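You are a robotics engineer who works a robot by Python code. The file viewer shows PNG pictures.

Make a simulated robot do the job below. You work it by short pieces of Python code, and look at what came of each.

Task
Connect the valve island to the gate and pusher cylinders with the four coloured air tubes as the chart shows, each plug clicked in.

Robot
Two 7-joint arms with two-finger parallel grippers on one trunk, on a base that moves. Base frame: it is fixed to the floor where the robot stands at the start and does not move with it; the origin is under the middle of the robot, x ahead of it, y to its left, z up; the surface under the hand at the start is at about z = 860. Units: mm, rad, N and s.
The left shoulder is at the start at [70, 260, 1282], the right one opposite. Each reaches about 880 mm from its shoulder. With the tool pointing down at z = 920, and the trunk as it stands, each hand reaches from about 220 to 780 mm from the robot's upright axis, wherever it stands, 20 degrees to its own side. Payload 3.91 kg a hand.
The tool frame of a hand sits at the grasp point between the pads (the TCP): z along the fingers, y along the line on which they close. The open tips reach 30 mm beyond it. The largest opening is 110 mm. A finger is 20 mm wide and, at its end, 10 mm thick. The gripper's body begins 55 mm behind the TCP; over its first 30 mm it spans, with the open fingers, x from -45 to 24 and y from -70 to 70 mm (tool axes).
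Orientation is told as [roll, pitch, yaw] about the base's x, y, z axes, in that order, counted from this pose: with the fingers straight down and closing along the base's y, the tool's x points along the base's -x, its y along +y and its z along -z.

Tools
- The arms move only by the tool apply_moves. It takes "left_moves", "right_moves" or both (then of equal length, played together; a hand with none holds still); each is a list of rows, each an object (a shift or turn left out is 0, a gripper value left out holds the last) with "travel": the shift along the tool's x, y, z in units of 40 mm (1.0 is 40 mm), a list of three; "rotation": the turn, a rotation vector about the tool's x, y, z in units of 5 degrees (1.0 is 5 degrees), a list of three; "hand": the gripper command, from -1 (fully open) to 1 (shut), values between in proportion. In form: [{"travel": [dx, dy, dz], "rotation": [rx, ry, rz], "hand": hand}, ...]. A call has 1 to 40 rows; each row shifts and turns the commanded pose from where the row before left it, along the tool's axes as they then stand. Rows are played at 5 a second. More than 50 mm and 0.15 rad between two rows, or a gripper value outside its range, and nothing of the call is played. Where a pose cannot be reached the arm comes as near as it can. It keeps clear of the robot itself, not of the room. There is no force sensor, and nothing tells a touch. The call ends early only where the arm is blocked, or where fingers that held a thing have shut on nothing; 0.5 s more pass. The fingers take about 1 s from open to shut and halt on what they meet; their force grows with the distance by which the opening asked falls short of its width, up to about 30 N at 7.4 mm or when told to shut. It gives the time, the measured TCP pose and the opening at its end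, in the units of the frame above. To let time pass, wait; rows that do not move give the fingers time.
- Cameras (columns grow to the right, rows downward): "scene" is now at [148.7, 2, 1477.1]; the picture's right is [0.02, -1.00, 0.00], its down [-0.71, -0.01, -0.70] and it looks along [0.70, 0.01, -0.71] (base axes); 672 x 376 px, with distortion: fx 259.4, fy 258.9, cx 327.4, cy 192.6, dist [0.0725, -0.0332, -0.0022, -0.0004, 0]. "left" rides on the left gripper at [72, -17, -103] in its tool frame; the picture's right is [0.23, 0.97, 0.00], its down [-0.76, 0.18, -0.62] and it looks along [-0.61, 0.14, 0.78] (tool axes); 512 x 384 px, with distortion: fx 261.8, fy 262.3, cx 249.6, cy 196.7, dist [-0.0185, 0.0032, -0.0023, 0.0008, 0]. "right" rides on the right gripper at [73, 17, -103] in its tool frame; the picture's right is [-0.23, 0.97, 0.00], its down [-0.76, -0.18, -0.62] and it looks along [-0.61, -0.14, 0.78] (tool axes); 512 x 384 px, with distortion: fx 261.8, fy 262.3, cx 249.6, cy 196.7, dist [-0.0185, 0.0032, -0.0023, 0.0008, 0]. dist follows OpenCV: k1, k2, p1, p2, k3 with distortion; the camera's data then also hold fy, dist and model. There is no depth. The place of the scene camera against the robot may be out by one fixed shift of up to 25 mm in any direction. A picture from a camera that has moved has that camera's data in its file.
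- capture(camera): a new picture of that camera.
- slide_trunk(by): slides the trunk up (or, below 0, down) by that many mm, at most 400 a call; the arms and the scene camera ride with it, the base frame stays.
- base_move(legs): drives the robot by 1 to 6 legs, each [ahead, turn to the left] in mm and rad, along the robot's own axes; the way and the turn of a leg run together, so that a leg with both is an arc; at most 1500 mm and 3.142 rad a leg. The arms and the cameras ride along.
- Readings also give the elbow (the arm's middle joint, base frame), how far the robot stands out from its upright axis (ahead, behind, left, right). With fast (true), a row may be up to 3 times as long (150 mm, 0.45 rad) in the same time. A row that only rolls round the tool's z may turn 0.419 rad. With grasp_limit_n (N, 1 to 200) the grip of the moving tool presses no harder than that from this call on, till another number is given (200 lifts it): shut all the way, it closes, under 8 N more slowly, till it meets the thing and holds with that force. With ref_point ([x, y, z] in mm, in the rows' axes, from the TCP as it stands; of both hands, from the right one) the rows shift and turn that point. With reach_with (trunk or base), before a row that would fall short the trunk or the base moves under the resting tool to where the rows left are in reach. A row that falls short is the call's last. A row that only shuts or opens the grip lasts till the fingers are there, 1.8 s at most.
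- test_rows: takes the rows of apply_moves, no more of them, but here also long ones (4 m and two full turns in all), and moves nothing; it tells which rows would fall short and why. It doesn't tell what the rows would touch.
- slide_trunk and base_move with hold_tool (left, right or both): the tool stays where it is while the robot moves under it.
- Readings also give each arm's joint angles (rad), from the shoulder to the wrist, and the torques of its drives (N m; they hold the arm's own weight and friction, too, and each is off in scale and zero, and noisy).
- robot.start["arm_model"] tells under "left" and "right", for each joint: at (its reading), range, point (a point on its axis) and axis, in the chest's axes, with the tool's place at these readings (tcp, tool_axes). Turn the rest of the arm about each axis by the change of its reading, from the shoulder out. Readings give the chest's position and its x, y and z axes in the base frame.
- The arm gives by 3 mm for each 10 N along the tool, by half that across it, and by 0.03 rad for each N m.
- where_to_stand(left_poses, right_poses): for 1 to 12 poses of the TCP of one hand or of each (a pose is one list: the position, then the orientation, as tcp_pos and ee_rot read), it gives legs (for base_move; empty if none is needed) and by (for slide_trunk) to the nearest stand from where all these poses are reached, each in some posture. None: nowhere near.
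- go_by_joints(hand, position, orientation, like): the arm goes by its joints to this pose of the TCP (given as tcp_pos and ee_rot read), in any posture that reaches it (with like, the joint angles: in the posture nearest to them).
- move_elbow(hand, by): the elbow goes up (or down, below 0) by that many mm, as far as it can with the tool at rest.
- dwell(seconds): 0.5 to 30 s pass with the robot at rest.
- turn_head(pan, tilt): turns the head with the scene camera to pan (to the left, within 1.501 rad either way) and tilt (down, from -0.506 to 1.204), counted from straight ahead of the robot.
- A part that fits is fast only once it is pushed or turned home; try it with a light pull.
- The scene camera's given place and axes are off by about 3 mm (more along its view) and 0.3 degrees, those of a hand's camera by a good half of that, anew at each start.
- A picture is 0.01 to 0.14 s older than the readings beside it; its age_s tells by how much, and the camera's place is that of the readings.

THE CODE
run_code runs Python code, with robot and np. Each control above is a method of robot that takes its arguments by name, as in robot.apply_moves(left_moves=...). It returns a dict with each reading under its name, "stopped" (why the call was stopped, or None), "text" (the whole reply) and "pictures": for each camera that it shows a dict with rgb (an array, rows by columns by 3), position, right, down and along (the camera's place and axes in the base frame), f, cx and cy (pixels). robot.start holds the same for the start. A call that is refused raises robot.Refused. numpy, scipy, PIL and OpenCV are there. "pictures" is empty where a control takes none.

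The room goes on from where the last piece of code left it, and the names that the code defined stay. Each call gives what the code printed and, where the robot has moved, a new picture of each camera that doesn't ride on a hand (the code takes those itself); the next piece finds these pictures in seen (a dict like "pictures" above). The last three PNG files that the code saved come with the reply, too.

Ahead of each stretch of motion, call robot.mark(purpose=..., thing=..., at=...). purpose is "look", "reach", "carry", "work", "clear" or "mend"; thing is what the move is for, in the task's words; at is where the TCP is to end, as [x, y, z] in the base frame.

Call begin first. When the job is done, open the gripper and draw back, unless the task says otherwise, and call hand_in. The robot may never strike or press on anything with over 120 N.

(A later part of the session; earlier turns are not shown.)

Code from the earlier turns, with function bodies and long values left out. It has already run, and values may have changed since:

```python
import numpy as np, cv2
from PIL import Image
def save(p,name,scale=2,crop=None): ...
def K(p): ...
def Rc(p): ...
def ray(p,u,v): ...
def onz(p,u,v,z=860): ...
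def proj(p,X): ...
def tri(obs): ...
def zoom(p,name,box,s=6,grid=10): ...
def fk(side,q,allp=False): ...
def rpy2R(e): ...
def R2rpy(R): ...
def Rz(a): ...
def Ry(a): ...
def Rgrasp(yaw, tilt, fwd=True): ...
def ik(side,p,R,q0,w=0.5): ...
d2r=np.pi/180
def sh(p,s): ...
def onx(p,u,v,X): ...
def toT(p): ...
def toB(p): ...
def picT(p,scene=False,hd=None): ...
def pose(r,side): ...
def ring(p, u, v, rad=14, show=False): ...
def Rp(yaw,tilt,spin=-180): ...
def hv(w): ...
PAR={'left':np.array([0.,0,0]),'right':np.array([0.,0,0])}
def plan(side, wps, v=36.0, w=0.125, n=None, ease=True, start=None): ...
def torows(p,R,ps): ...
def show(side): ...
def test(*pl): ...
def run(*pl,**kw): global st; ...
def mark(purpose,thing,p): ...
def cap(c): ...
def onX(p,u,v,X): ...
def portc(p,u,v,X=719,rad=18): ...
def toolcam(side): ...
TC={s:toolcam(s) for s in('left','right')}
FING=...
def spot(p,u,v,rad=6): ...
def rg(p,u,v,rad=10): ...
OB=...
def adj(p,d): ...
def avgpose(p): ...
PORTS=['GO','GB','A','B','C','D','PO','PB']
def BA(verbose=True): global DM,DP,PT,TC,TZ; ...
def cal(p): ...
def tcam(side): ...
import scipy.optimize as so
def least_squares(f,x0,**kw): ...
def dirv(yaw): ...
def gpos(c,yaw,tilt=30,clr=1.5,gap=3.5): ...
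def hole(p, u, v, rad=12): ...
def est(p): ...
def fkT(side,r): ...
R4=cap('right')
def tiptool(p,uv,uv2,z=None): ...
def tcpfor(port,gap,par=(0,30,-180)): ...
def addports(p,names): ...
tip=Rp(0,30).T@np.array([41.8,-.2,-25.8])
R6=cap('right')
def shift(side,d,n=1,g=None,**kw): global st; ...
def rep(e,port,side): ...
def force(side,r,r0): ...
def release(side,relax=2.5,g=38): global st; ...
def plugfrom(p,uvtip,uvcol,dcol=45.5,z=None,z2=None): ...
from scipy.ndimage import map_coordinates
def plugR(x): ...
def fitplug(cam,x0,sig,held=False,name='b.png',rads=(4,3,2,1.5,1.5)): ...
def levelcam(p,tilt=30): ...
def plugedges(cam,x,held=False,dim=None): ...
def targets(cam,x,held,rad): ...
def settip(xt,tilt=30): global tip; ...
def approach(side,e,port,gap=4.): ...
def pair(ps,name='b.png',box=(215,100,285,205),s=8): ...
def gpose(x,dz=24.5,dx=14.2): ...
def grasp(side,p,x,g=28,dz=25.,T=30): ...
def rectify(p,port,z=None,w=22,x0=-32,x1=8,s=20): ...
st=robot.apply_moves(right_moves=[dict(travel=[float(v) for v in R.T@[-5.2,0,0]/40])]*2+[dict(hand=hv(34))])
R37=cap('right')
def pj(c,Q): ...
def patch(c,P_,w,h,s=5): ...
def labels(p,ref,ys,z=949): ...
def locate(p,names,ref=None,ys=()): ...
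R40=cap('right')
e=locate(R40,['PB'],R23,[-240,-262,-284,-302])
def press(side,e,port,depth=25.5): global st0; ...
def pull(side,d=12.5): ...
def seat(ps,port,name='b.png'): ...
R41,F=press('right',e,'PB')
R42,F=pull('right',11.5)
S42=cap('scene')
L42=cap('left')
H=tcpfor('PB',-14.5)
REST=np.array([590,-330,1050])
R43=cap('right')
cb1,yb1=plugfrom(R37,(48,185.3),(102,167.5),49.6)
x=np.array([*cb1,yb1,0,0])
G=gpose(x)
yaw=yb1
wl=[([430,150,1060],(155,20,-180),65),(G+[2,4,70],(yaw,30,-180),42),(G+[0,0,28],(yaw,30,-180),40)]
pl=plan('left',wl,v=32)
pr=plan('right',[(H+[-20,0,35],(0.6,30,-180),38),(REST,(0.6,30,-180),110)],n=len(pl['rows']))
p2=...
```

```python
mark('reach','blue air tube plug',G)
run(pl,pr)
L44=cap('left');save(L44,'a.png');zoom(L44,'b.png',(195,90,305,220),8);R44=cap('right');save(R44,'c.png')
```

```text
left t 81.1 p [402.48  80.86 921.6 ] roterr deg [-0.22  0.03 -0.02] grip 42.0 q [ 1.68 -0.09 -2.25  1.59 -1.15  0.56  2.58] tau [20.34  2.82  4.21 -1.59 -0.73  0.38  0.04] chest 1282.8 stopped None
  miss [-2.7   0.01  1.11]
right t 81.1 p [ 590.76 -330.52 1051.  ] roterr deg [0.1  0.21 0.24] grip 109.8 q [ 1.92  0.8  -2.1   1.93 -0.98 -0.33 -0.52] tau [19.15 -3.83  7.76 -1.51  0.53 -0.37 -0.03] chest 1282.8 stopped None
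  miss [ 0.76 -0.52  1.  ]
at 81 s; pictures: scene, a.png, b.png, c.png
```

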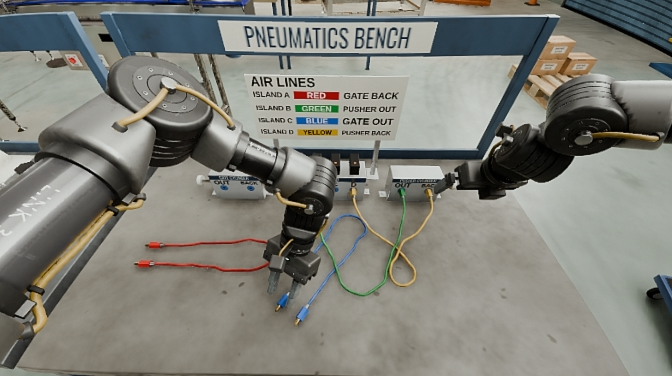

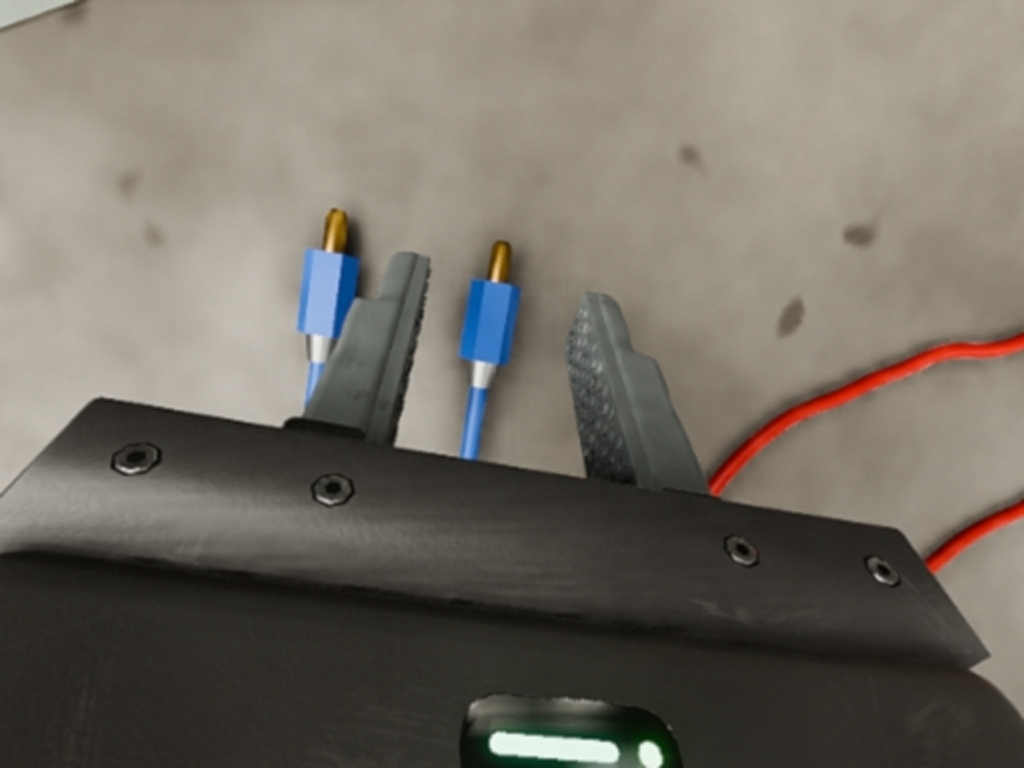

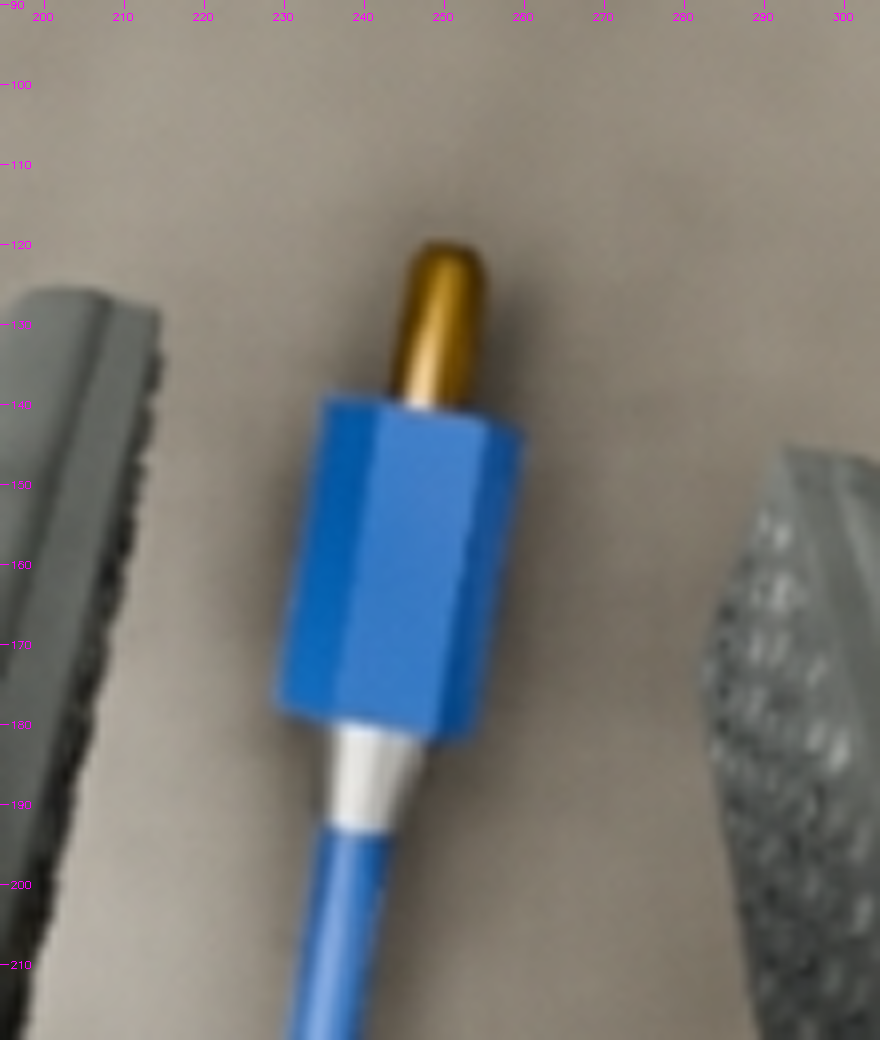

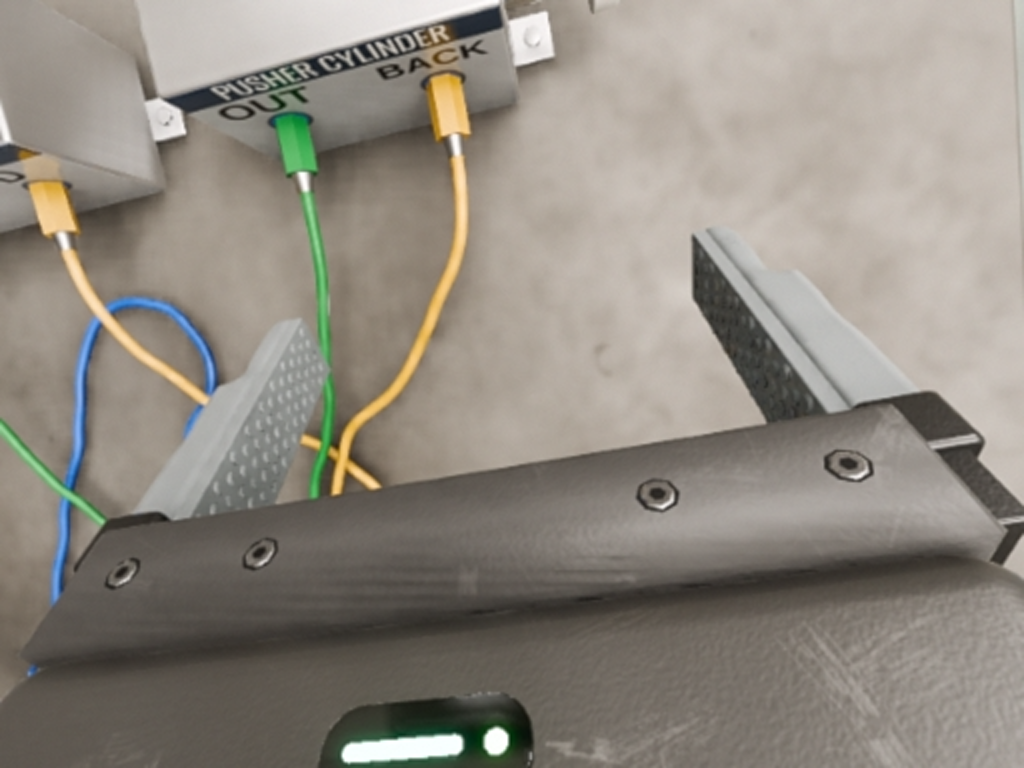

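```python
import time;t0=time.time()
FING['left']+=[(42.0,1,-1,214.6,128),(42.0,1,1,292.4,144.7),(42.0,-1,1,282,173.5)]
OB['t3'].append(spot(L44,395.3,158.5,13));OB['t4'].append(spot(L44,429.5,117.5,11))
OB['b1'].append((L44,250.8,119.6));OB['b2'].append((L44,168.8,103.8))
BA(False);print(time.time()-t0,TC['left']['position'],TC['right']['position'],tcam('left')['position'],tcam('right')['position'],est(R4)[0][2]-TZ-7.5)
c,yaw=plugfrom(L44,(250.8,119.6),(238.8,193.5),49.6)
x=fitplug(cal(L44),[*c,yaw,0,0],[3,3,3,3,3,5],False,'b.png',(2,1.5,1.3,1.3));print(TZ+7.5,est(L44)[0])
```

```text
cost 48.089021980288784 197 tz,pz,po,hw,fz [860.08 909.93   1.     9.89  29.77]
left [-1.1   0.42 -0.41] [ 0.1   0.12 -0.15]
right [0.95 0.12 0.15] [-0.05  0.15 -0.01]
scene [-2.72 -2.26  1.5 ] [-0.13 -0.02 -0.11]
GO [718.17 307.93 909.94] 0.13
GB [718.5  227.98 909.95] 0.11
A [717.97  82.15 910.03] 0.17
B [718.03  25.99 909.97] 0.25
C [718.1  -30.12 909.91] 0.28
D [718.16 -86.15 909.84] 0.19
PO [ 718.16 -231.62  909.97] 0.06
PB [ 718.3  -311.89  909.86] 0.1
3.991830348968506 [  71.68  -16.21 -102.73] [  73.32   17.36 -104.58] [  71.36  -17.27 -103.32] [  72.92   18.24 -104.53] 25.875258524503806
plug [395.03  86.37 867.58] yaw 149.27094884824044 len 50.34016646299866
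plug [394.83  86.63 868.9  149.06   1.38   0.09] rms px 0.22 tip [371.25 100.76 868.24]
867.5845379644212 [402.37  81.43 921.99]
at 81 s; pictures: b.png
```

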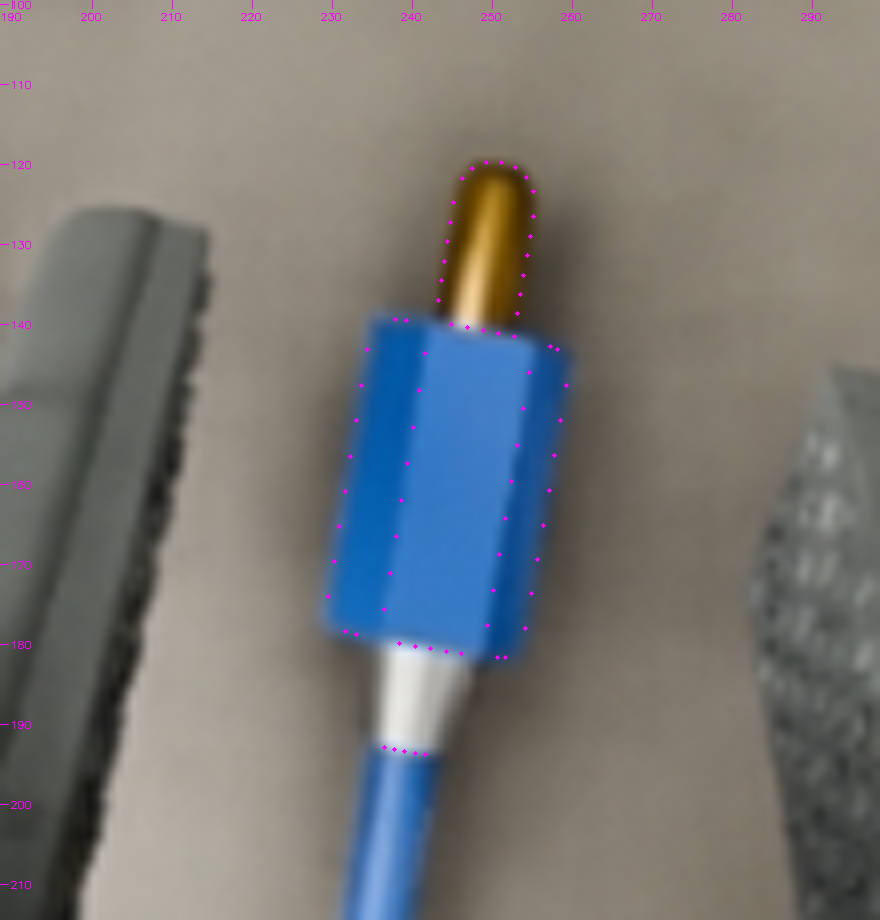

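```python
def labels(p,ref,ys,z=948):
    out=[];c=cal(p);r=cal(ref)
    for y in ys:
        P_=np.array([718.2,y,z]);a=patch(r,P_,11,8);b=patch(c,P_,14,14)
        if a is None or b is None: continue
        m=cv2.matchTemplate(b,a,cv2.TM_CCOEFF_NORMED);_,mx,_,(j,i)=cv2.minMaxLoc(m)
        d=np.array([0,-(j-15)/5,-(i-30)/5]);print(' label',y,round(mx,2),d[1:])
        if mx>.8: out.append((P_,proj(c,P_+d)))
    return out
x[2]=868.2;x[4]=0
mark('reach','blue air tube plug',gpose(x))
L45,xt=grasp('left',L44,x,30,24.7);save(L45,'b.png')
```

```text
left t 82.7 p [412.14  80.03 891.2 ] roterr deg [0.37 0.14 0.15] grip 15.8 q [ 1.58 -0.1  -2.24  1.46 -1.21  0.53  2.52] tau [20.08  1.78  3.81 -1.2  -0.89  0.43  0.01] chest 1284.5 stopped None
  miss [ 5.13  0.7  -1.7 ]
plug [ 13.06   0.08 -22.91  -0.75   0.92  -0.18] rms px 0.22 tip [ 40.56  -0.28 -23.35]
height 23.513910401485532
at 83 s; pictures: scene, a.png, b.png
```

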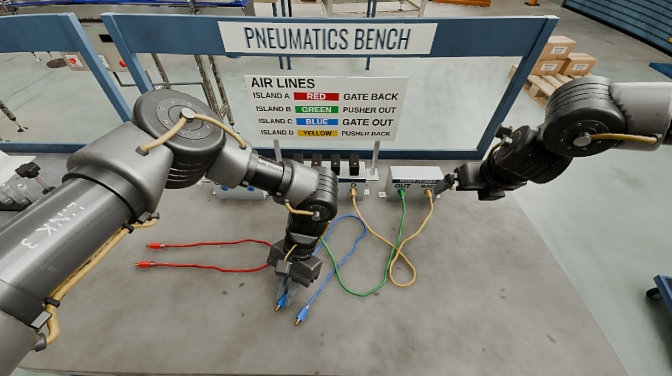

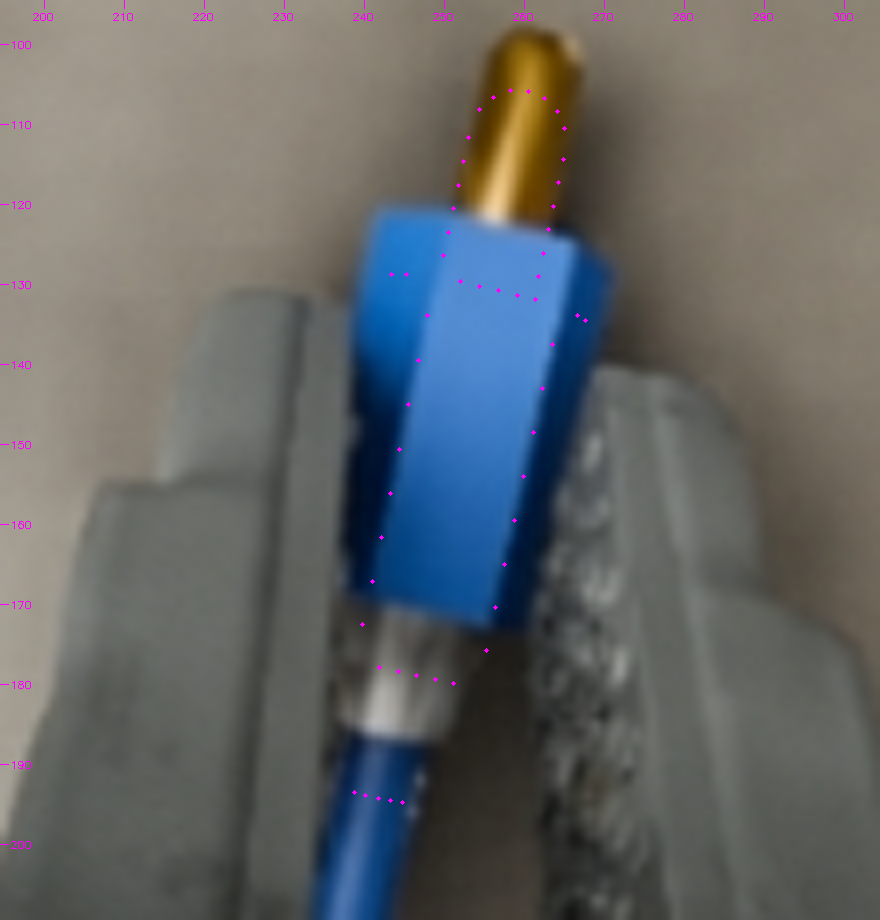

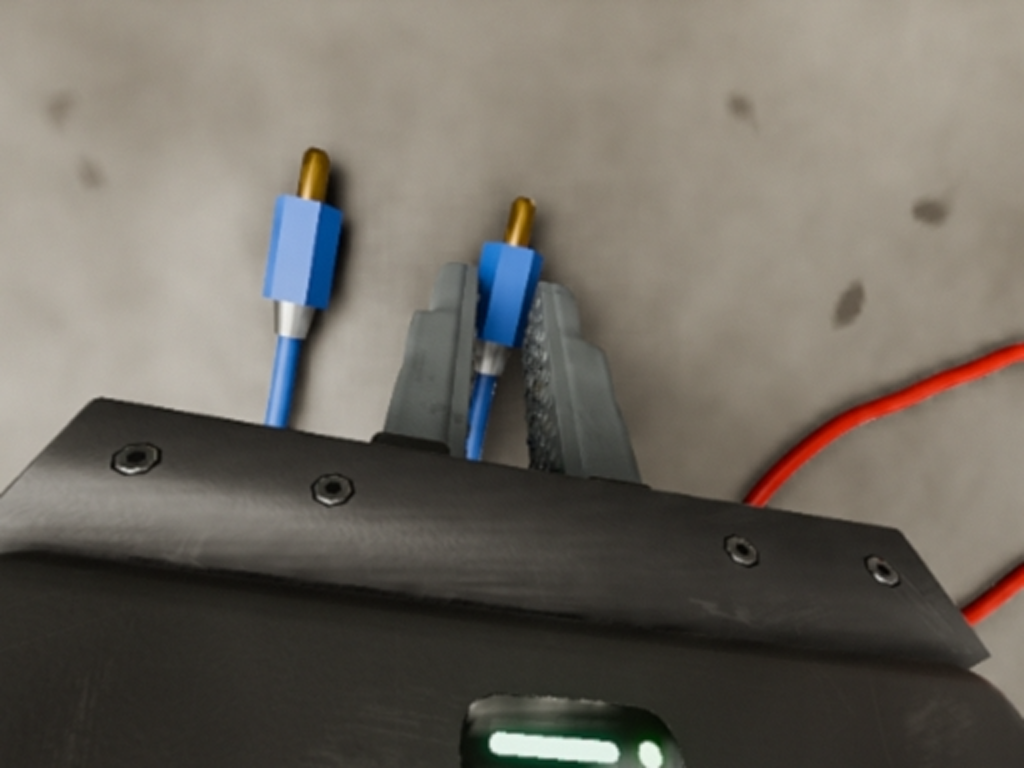

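```python
xt=fitplug(levelcam(L45),[17.3,0,-23.5,0,0,0],[3,1,5,2,8,5],True,'c.png',(3,2,1.5,1.3,1.3))
settip(xt);e=est(L45);par=(0.,30,-180)
pl=plan('left',[(e[0]+[0,6,35],(143,30,-180),0),([470,115,1000],(80,30,-180),0),([570,40,1005],(15,30,-180),0),(tcpfor('C',45,par)+[0,0,10],par,0),(tcpfor('C',22,par),par,0)],start=e,v=30)
t=robot.test_rows(left_moves=pl['rows'])['text'];print(len(pl['rows']),t)
if 'every row is in reach' in t:
    mark('carry','blue air tube plug to valve island port C',tcpfor('C',-14.5))
    run(pl)
    L46=cap('left');save(L46,'a.png')
    xt=fitplug(levelcam(L46),xt,[3,1,3,2,5,5],True,'b.png',(2,1.5,1.3,1.3));settip(xt)
    e=locate(L46,['C','A'],R6,[28,8,-12,-32]);rep(e,'C','left')
```

```text
plug [ 17.3    0.16 -22.88  -1.25   1.78   0.89] rms px 0.24 tip [ 44.78  -0.44 -23.73]
26 every row is in reach
left t 88.4 p [649.71 -29.18 933.3 ] roterr deg [-0.44 -0.43  0.06] grip 15.8 q [ 1.6  -0.16 -2.13  1.18 -0.95 -0.28 -0.18] tau [22.63  2.68  4.76 -3.28 -0.07 -0.38 -0.03] chest 1280.7 stopped None
  miss [-1.6   0.51 -0.34]
plug [ 17.19   0.1  -23.25  -0.13   0.81  -0.14] rms px 0.22 tip [ 44.69   0.04 -23.64]
fit [ -0.6    5.74 -10.23   0.02  -4.95   5.48] [ 1.22  7.23 -1.28 -5.61]
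tcp [646.18 -27.11 942.22] rot [-0.21 -0.41 -0.3 ] tip-port [-27.06   2.72   9.  ] fk [648.68 -28.98 933.99]
at 88 s; pictures: scene, c.png, a.png, b.png
```

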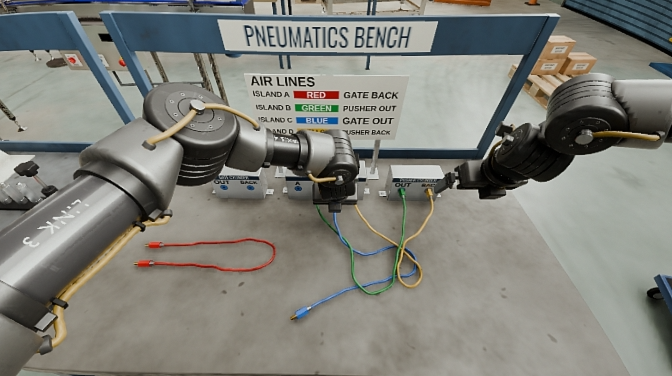

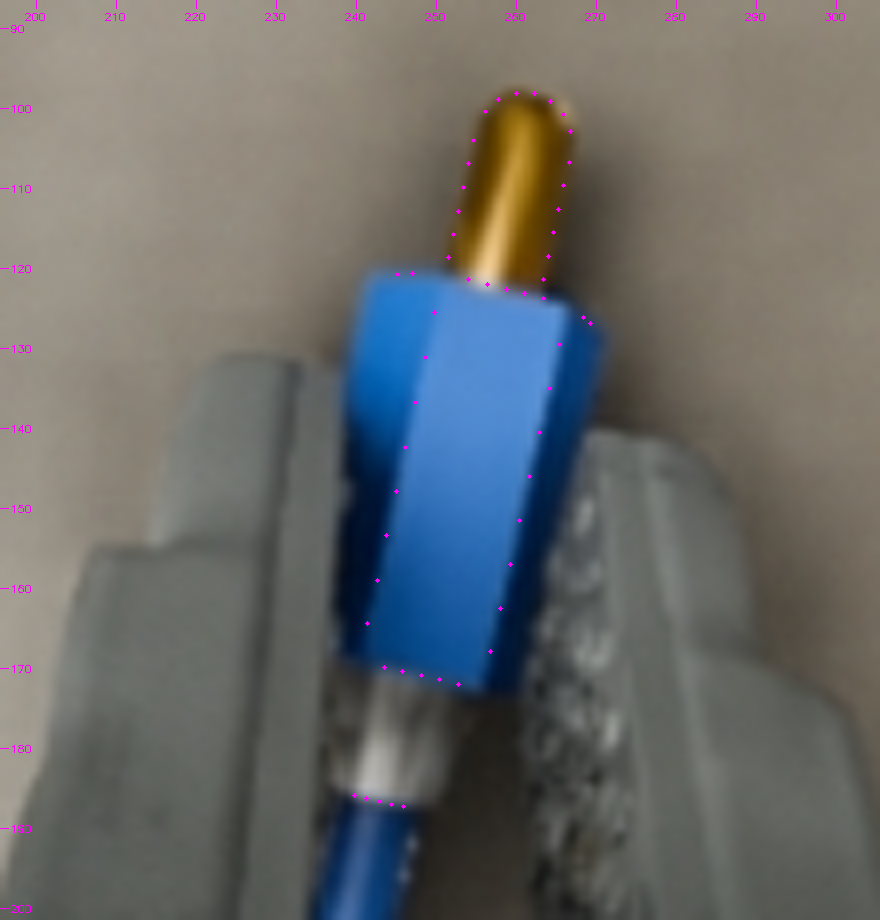

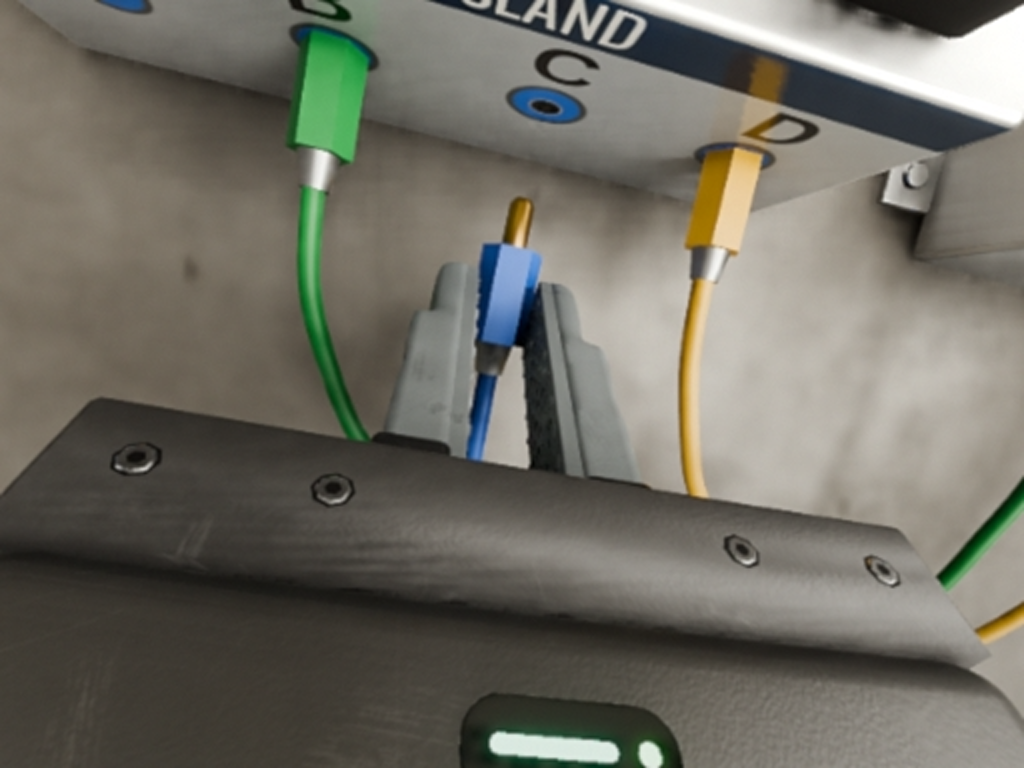

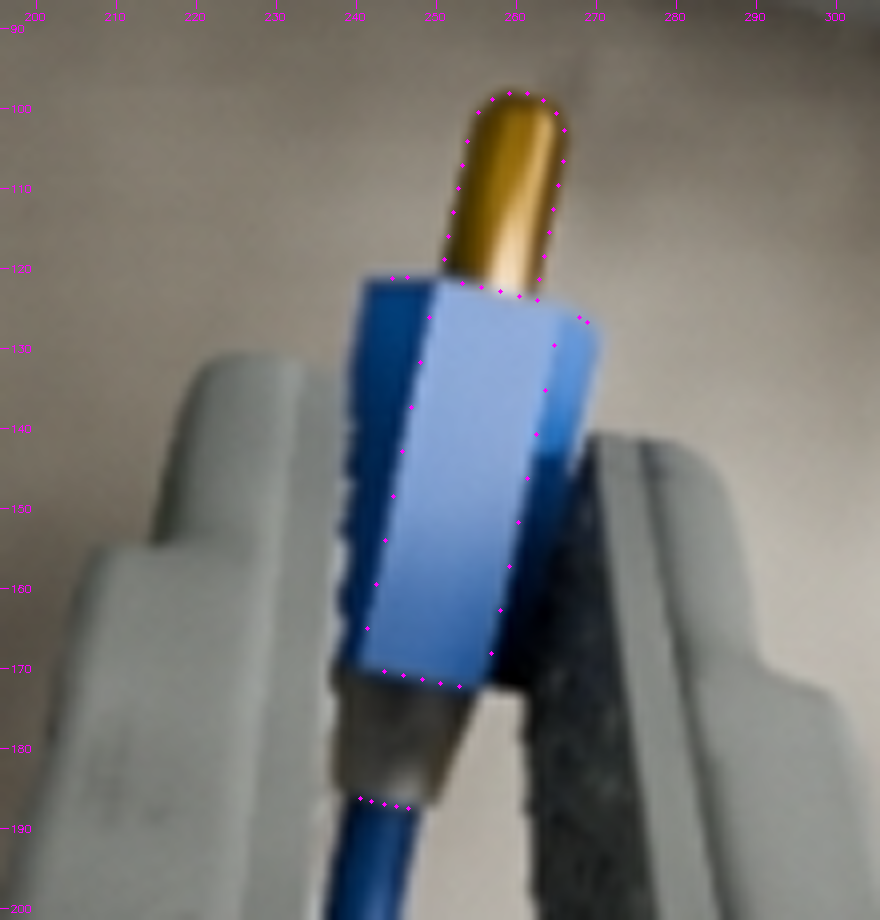

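```python
OB['A']=[o for o in OB['A'] if o[0] is not L46];DP.pop(id(L46))
def rim(p,n,free=False):
    c=cal(p);C=PT[n].copy();r0=10.7;im=p['rgb'].astype(np.float32).mean(2)
    ang=np.r_[np.linspace(-15,35,11),np.linspace(145,195,11)]*d2r if not free else np.linspace(0,2*np.pi,40,endpoint=False)
    circ=lambda C,r,a:C+r*np.c_[0*a,np.cos(a),np.sin(a)]
    for rad in(3,2,1.5):
        uv=proj(c,circ(C,r0,ang));t=proj(c,circ(C,r0,ang+.01))-uv;t/=np.linalg.norm(t,axis=1)[:,None];nn=np.c_[-t[:,1],t[:,0]]
        nn*=np.sign(((uv-proj(c,C))*nn).sum(1))[:,None]
        s=np.arange(-rad-.5,rad+.51,.1);Q=uv[:,None]+nn[:,None]*s[None,:,None];pr=map_coordinates(im,[Q[...,1],Q[...,0]],order=3,mode='nearest')
        g=pr[:,10:]-pr[:,:-10];k=g.argmax(1);tg=uv+nn*s[5:-5][k][:,None]
        r=so.least_squares(lambda y:np.r_[((proj(c,circ(C+[0,y[0],y[1]],y[2],ang))-tg)*nn).sum(1)/.2,(y[2]-10.7)/.3],[0,0,r0],loss='cauchy')
        C=C+[0,r.x[0],r.x[1]];r0=r.x[2]
    print(' rim',n,(C-PT[n])[1:],round(r0,2),np.median(np.abs(r.fun)).round(2));return proj(c,C)
def locate(p,names,ref=None,ys=(),rims=()):
    DP.pop(id(p),None);c=cal(p);ob=[]
    for n in names:
        u,v=proj(c,PT[n])
        if not(14<u<498 and v>9): continue
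        uv=portc(c,u,v,PT[n][0],28)[2] if n in PORTS else spot(p,u,v,8)[1:]
        ob.append((PT[n],np.array(uv),.25));OB[n]=[o for o in OB[n] if o[0] is not p]+[(p,*uv)]
    b=avgpose(p);sc=np.array([.8,.8,.8,.0012,.0012,.0012])
    def f(x):
        c=adj(adj(b,x*sc),DM[p['cam']]);return np.concatenate([x]+[(proj(c,X)-uv)/s for X,uv,s in ob])
    s=so.least_squares(f,np.zeros(6));DP[id(p)]=s.x*sc
    if ref is not None: ob+=[(X,uv,.5) for X,uv in labels(p,ref,ys)]
    ob+=[(PT[n],rim(p,n),.5) for n in rims]
    s=so.least_squares(f,s.x);DP[id(p)]=s.x*sc
    print('fit',s.x,s.fun[6:]);return est(p)
e=locate(L46,['C']);rep(e,'C','left');rim(L46,'C',True);rim(L46,'C')
e=locate(L46,['C'],rims=['B','D']);rep(e,'C','left')
S46=cap('scene');zoom(S46,'a.png',(275,180,455,335),6)
```

```text
fit [ 0.12  1.09  0.59 -0.3   0.02  0.03] [0.02 0.18]
tcp [648.89 -29.02 933.32] rot [-0.49 -0.39  0.12] tip-port [-24.36   1.03   0.09] fk [648.68 -28.98 933.99]
 rim C [ 0.02 -0.02] 11.01 0.43
 rim C [ 0.02 -0.03] 11.0 0.08
 rim B [-0.14 -0.05] 11.0 0.22
 rim D [-0.06  0.08] 11.0 0.04
fit [ 0.08  1.13  0.49 -0.29 -0.07  0.07] [ 0.31  0.26 -0.3  -0.14 -0.3   0.02]
tcp [648.85 -28.96 933.4 ] rot [-0.49 -0.39  0.12] tip-port [-24.39   1.09   0.16] fk [648.68 -28.98 933.99]
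at 88 s; pictures: a.png
```

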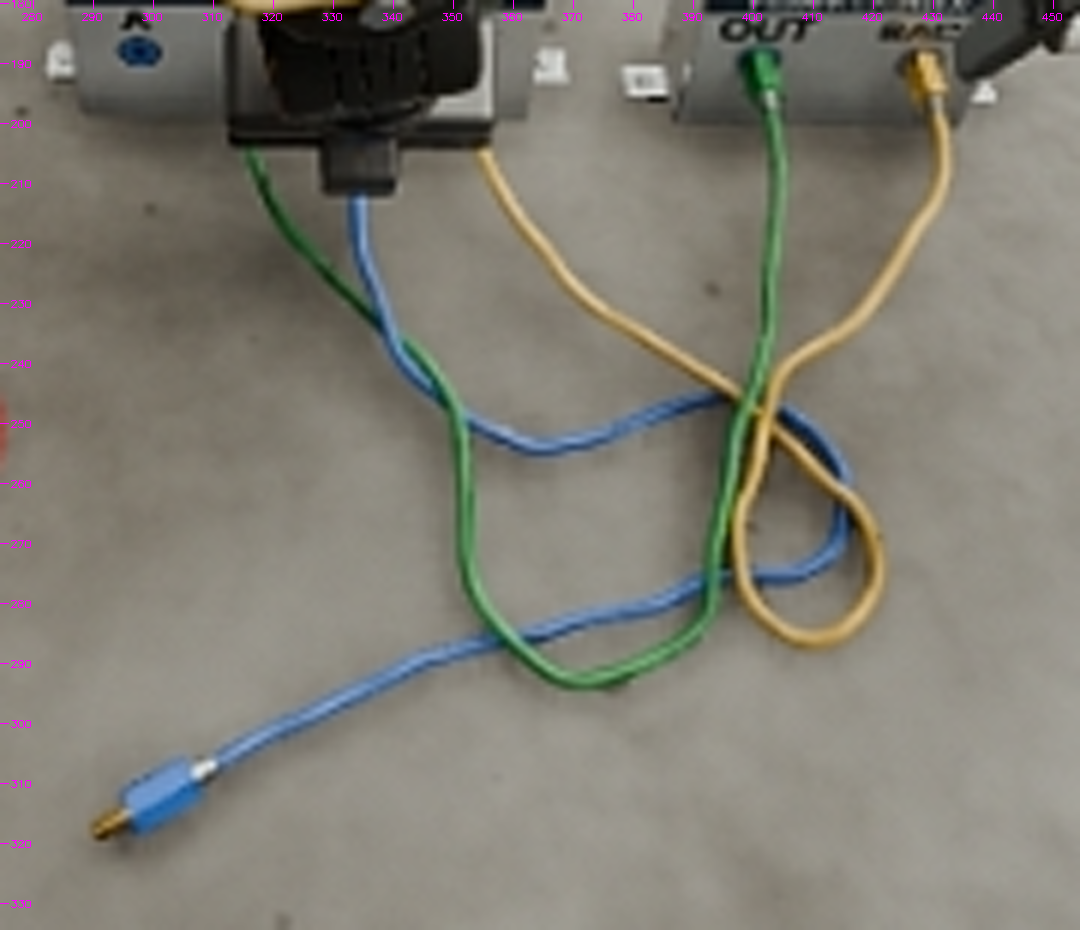

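```python
approach('left',e,'C')
L47=cap('left');save(L47,'a.png');zoom(L47,'b.png',(210,55,310,155),8)
e=locate(L47,['C','A'],rims=['B','D']);rep(e,'C','left')
```

```text
left t 89.4 p [670.9  -31.85 935.6 ] roterr deg [-0.45 -0.31  0.06] grip 15.8 q [ 1.59 -0.18 -2.14  1.06 -0.93 -0.22 -0.25] tau [22.83  2.52  3.35 -3.67  0.17 -0.54 -0.09] chest 1280.9 stopped None
 rim B [ 0.04 -0.11] 11.03 0.04
 rim D [-0.43 -0.34] 10.98 0.28
fit [ 0.34  1.02  0.12 -0.14  0.19 -0.69] [ 0.6  -0.26 -0.32  0.58  0.09 -0.06 -0.51 -0.39]
tcp [669.34 -31.67 935.59] rot [-0.46 -0.35  0.13] tip-port [-3.93 -1.61  2.32] fk [669.17 -30.95 935.11]
at 89 s; pictures: scene, a.png, b.png
```

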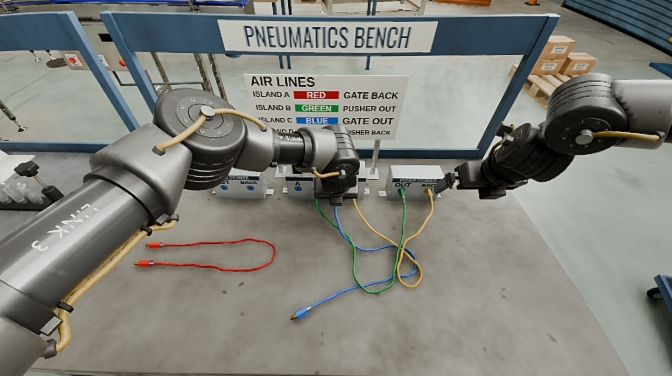

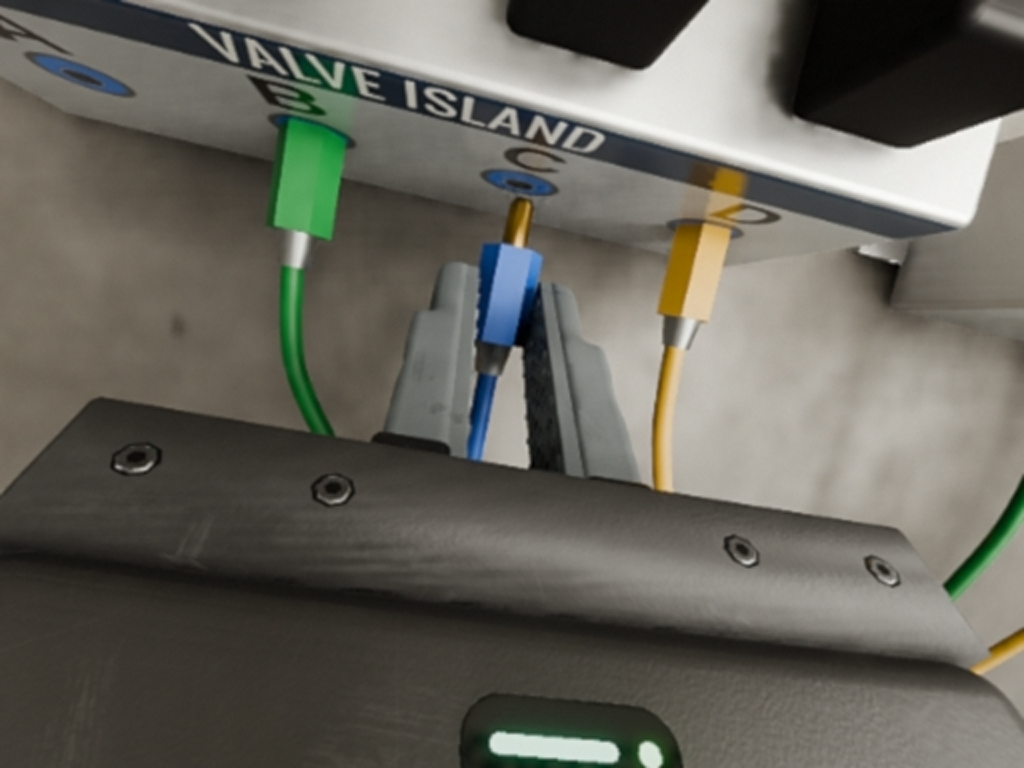

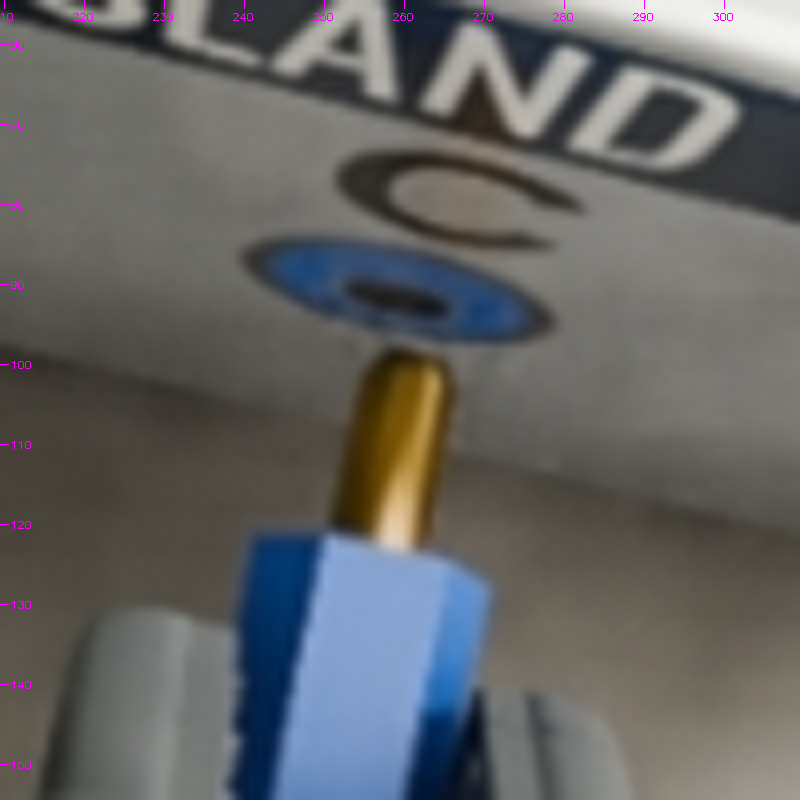

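```python
shift('left',[2,1.5,-2.1],2)
L48=cap('left');zoom(L48,'b.png',(210,55,310,155),8)
e=locate(L48,['A'],rims=['B','C','D']);rep(e,'C','left')
```

```text
left t 90.3 p [671.75 -30.86 933.2 ] roterr deg [-0.45 -0.31  0.06] grip 15.8 q [ 1.59 -0.18 -2.14  1.05 -0.92 -0.22 -0.26] tau [22.85  1.17  4.02 -4.03  0.19 -0.45 -0.08] chest 1280.9 stopped None
 rim B [ 0.41 -0.44] 10.96 0.09
 rim C [ 0.56 -0.53] 11.04 0.07
 rim D [ 0.43 -0.56] 11.08 0.49
fit [ 0.46  0.9  -0.41 -0.1   0.14 -0.35] [-0.26  0.34  0.2  -0.18  0.52 -0.1   0.01 -0.17]
tcp [671.26 -29.76 933.61] rot [-0.43 -0.31  0.17] tip-port [-2.02  0.36  0.3 ] fk [671.34 -29.47 934.12]
at 90 s; pictures: scene, b.png
```

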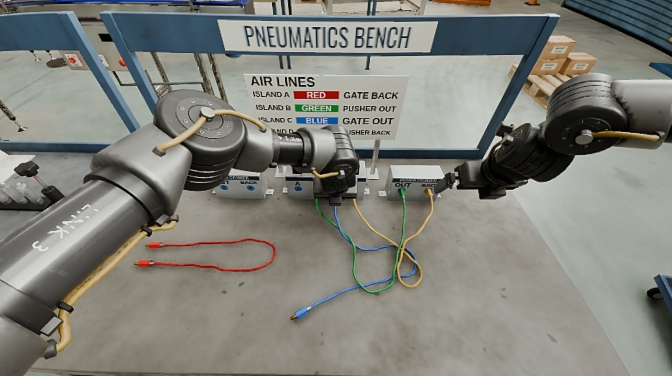

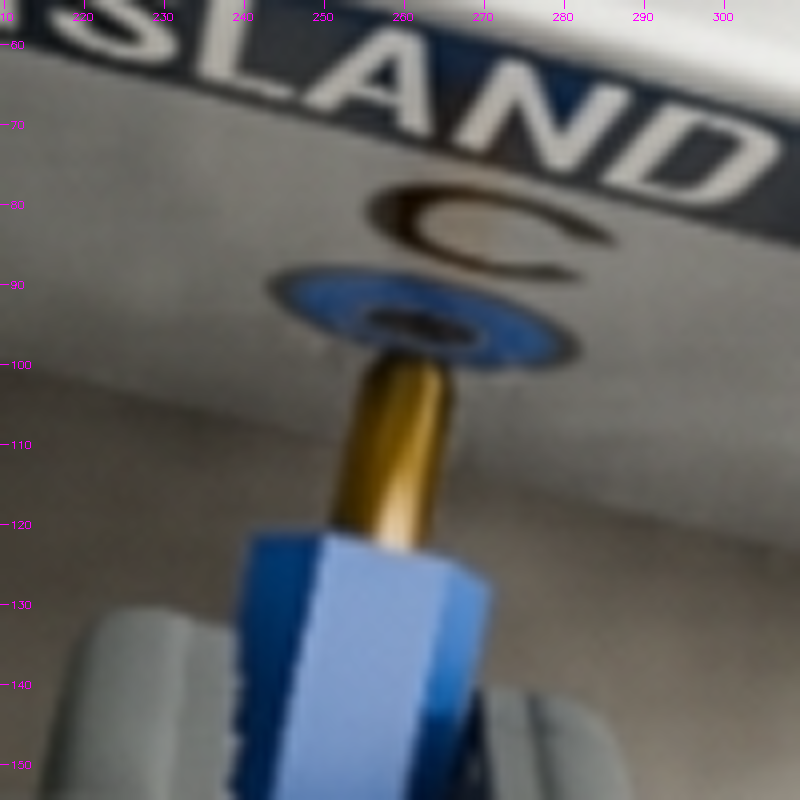

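```python
mark('work','blue air tube plug pressed home in port C',tcpfor('C',-14.5))
L49,F=press('left',e,'C');seat([L48,L49],'C');save(L49,'a.png')
```

```text
left t 91.8 p [688.51 -29.96 934.  ] roterr deg [-0.2   1.01 -0.08] grip 15.8 q [ 1.54 -0.21 -2.1   0.87 -0.93 -0.15 -0.4 ] tau [29.51  6.04  2.05 -9.47  2.75 -3.55  0.  ] chest 1278.6 stopped None
force [20.88 -2.37 -3.56]
at 92 s; pictures: scene, b.png, a.png
```

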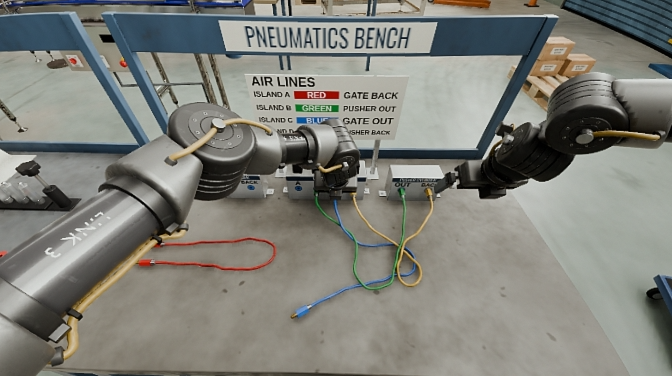

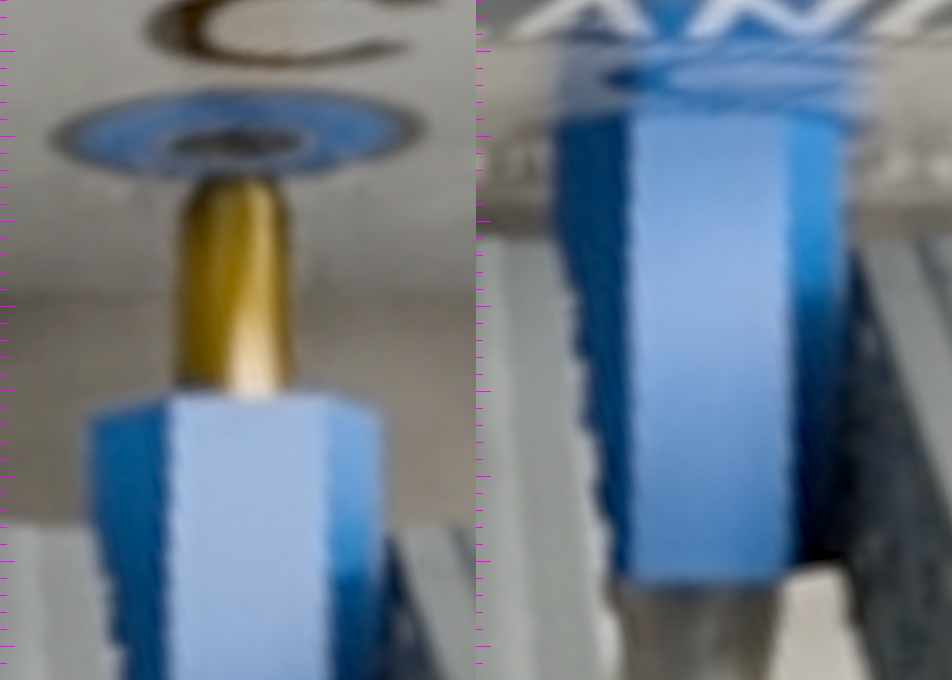

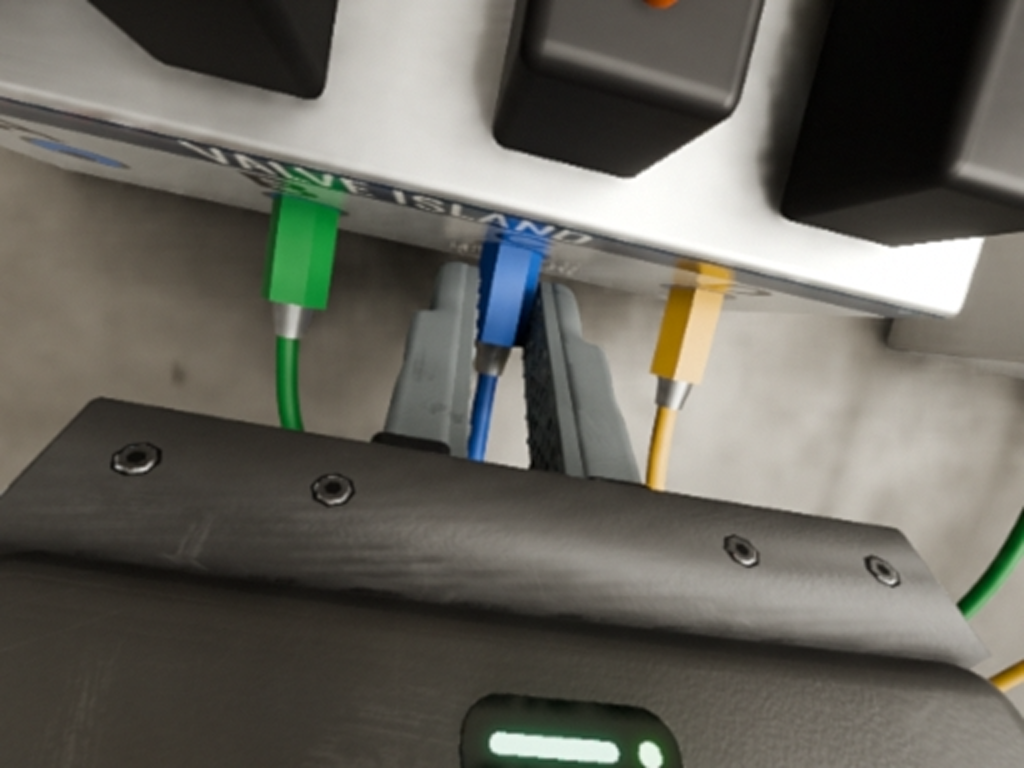

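```python
def pull(side,d=12.5,dz=0):
    shift(side,[[-d*.55,0,dz/2],[-d*.45,0,dz/2]]);p=cap(side);F=force(side,st,st0);print('force',F);return p,F
mark('work','light pull on the blue plug in port C',tcpfor('C',-14.5))
L50,F=pull('left',12.2,.6);seat([L49,L50],'C')
S50=cap('scene');zoom(S50,'a.png',(275,180,455,335),7)
```

```text
left t 92.7 p [687.32 -29.48 934.  ] roterr deg [-0.35 -0.08 -0.05] grip 15.8 q [ 1.55 -0.19 -2.1   0.94 -0.93 -0.2  -0.36] tau [22.56  1.07  3.33 -3.1   0.1  -0.15 -0.04] chest 1279.2 stopped None
force [-1.01 -0.07 -1.04]
at 93 s; pictures: scene, b.png, a.png
```

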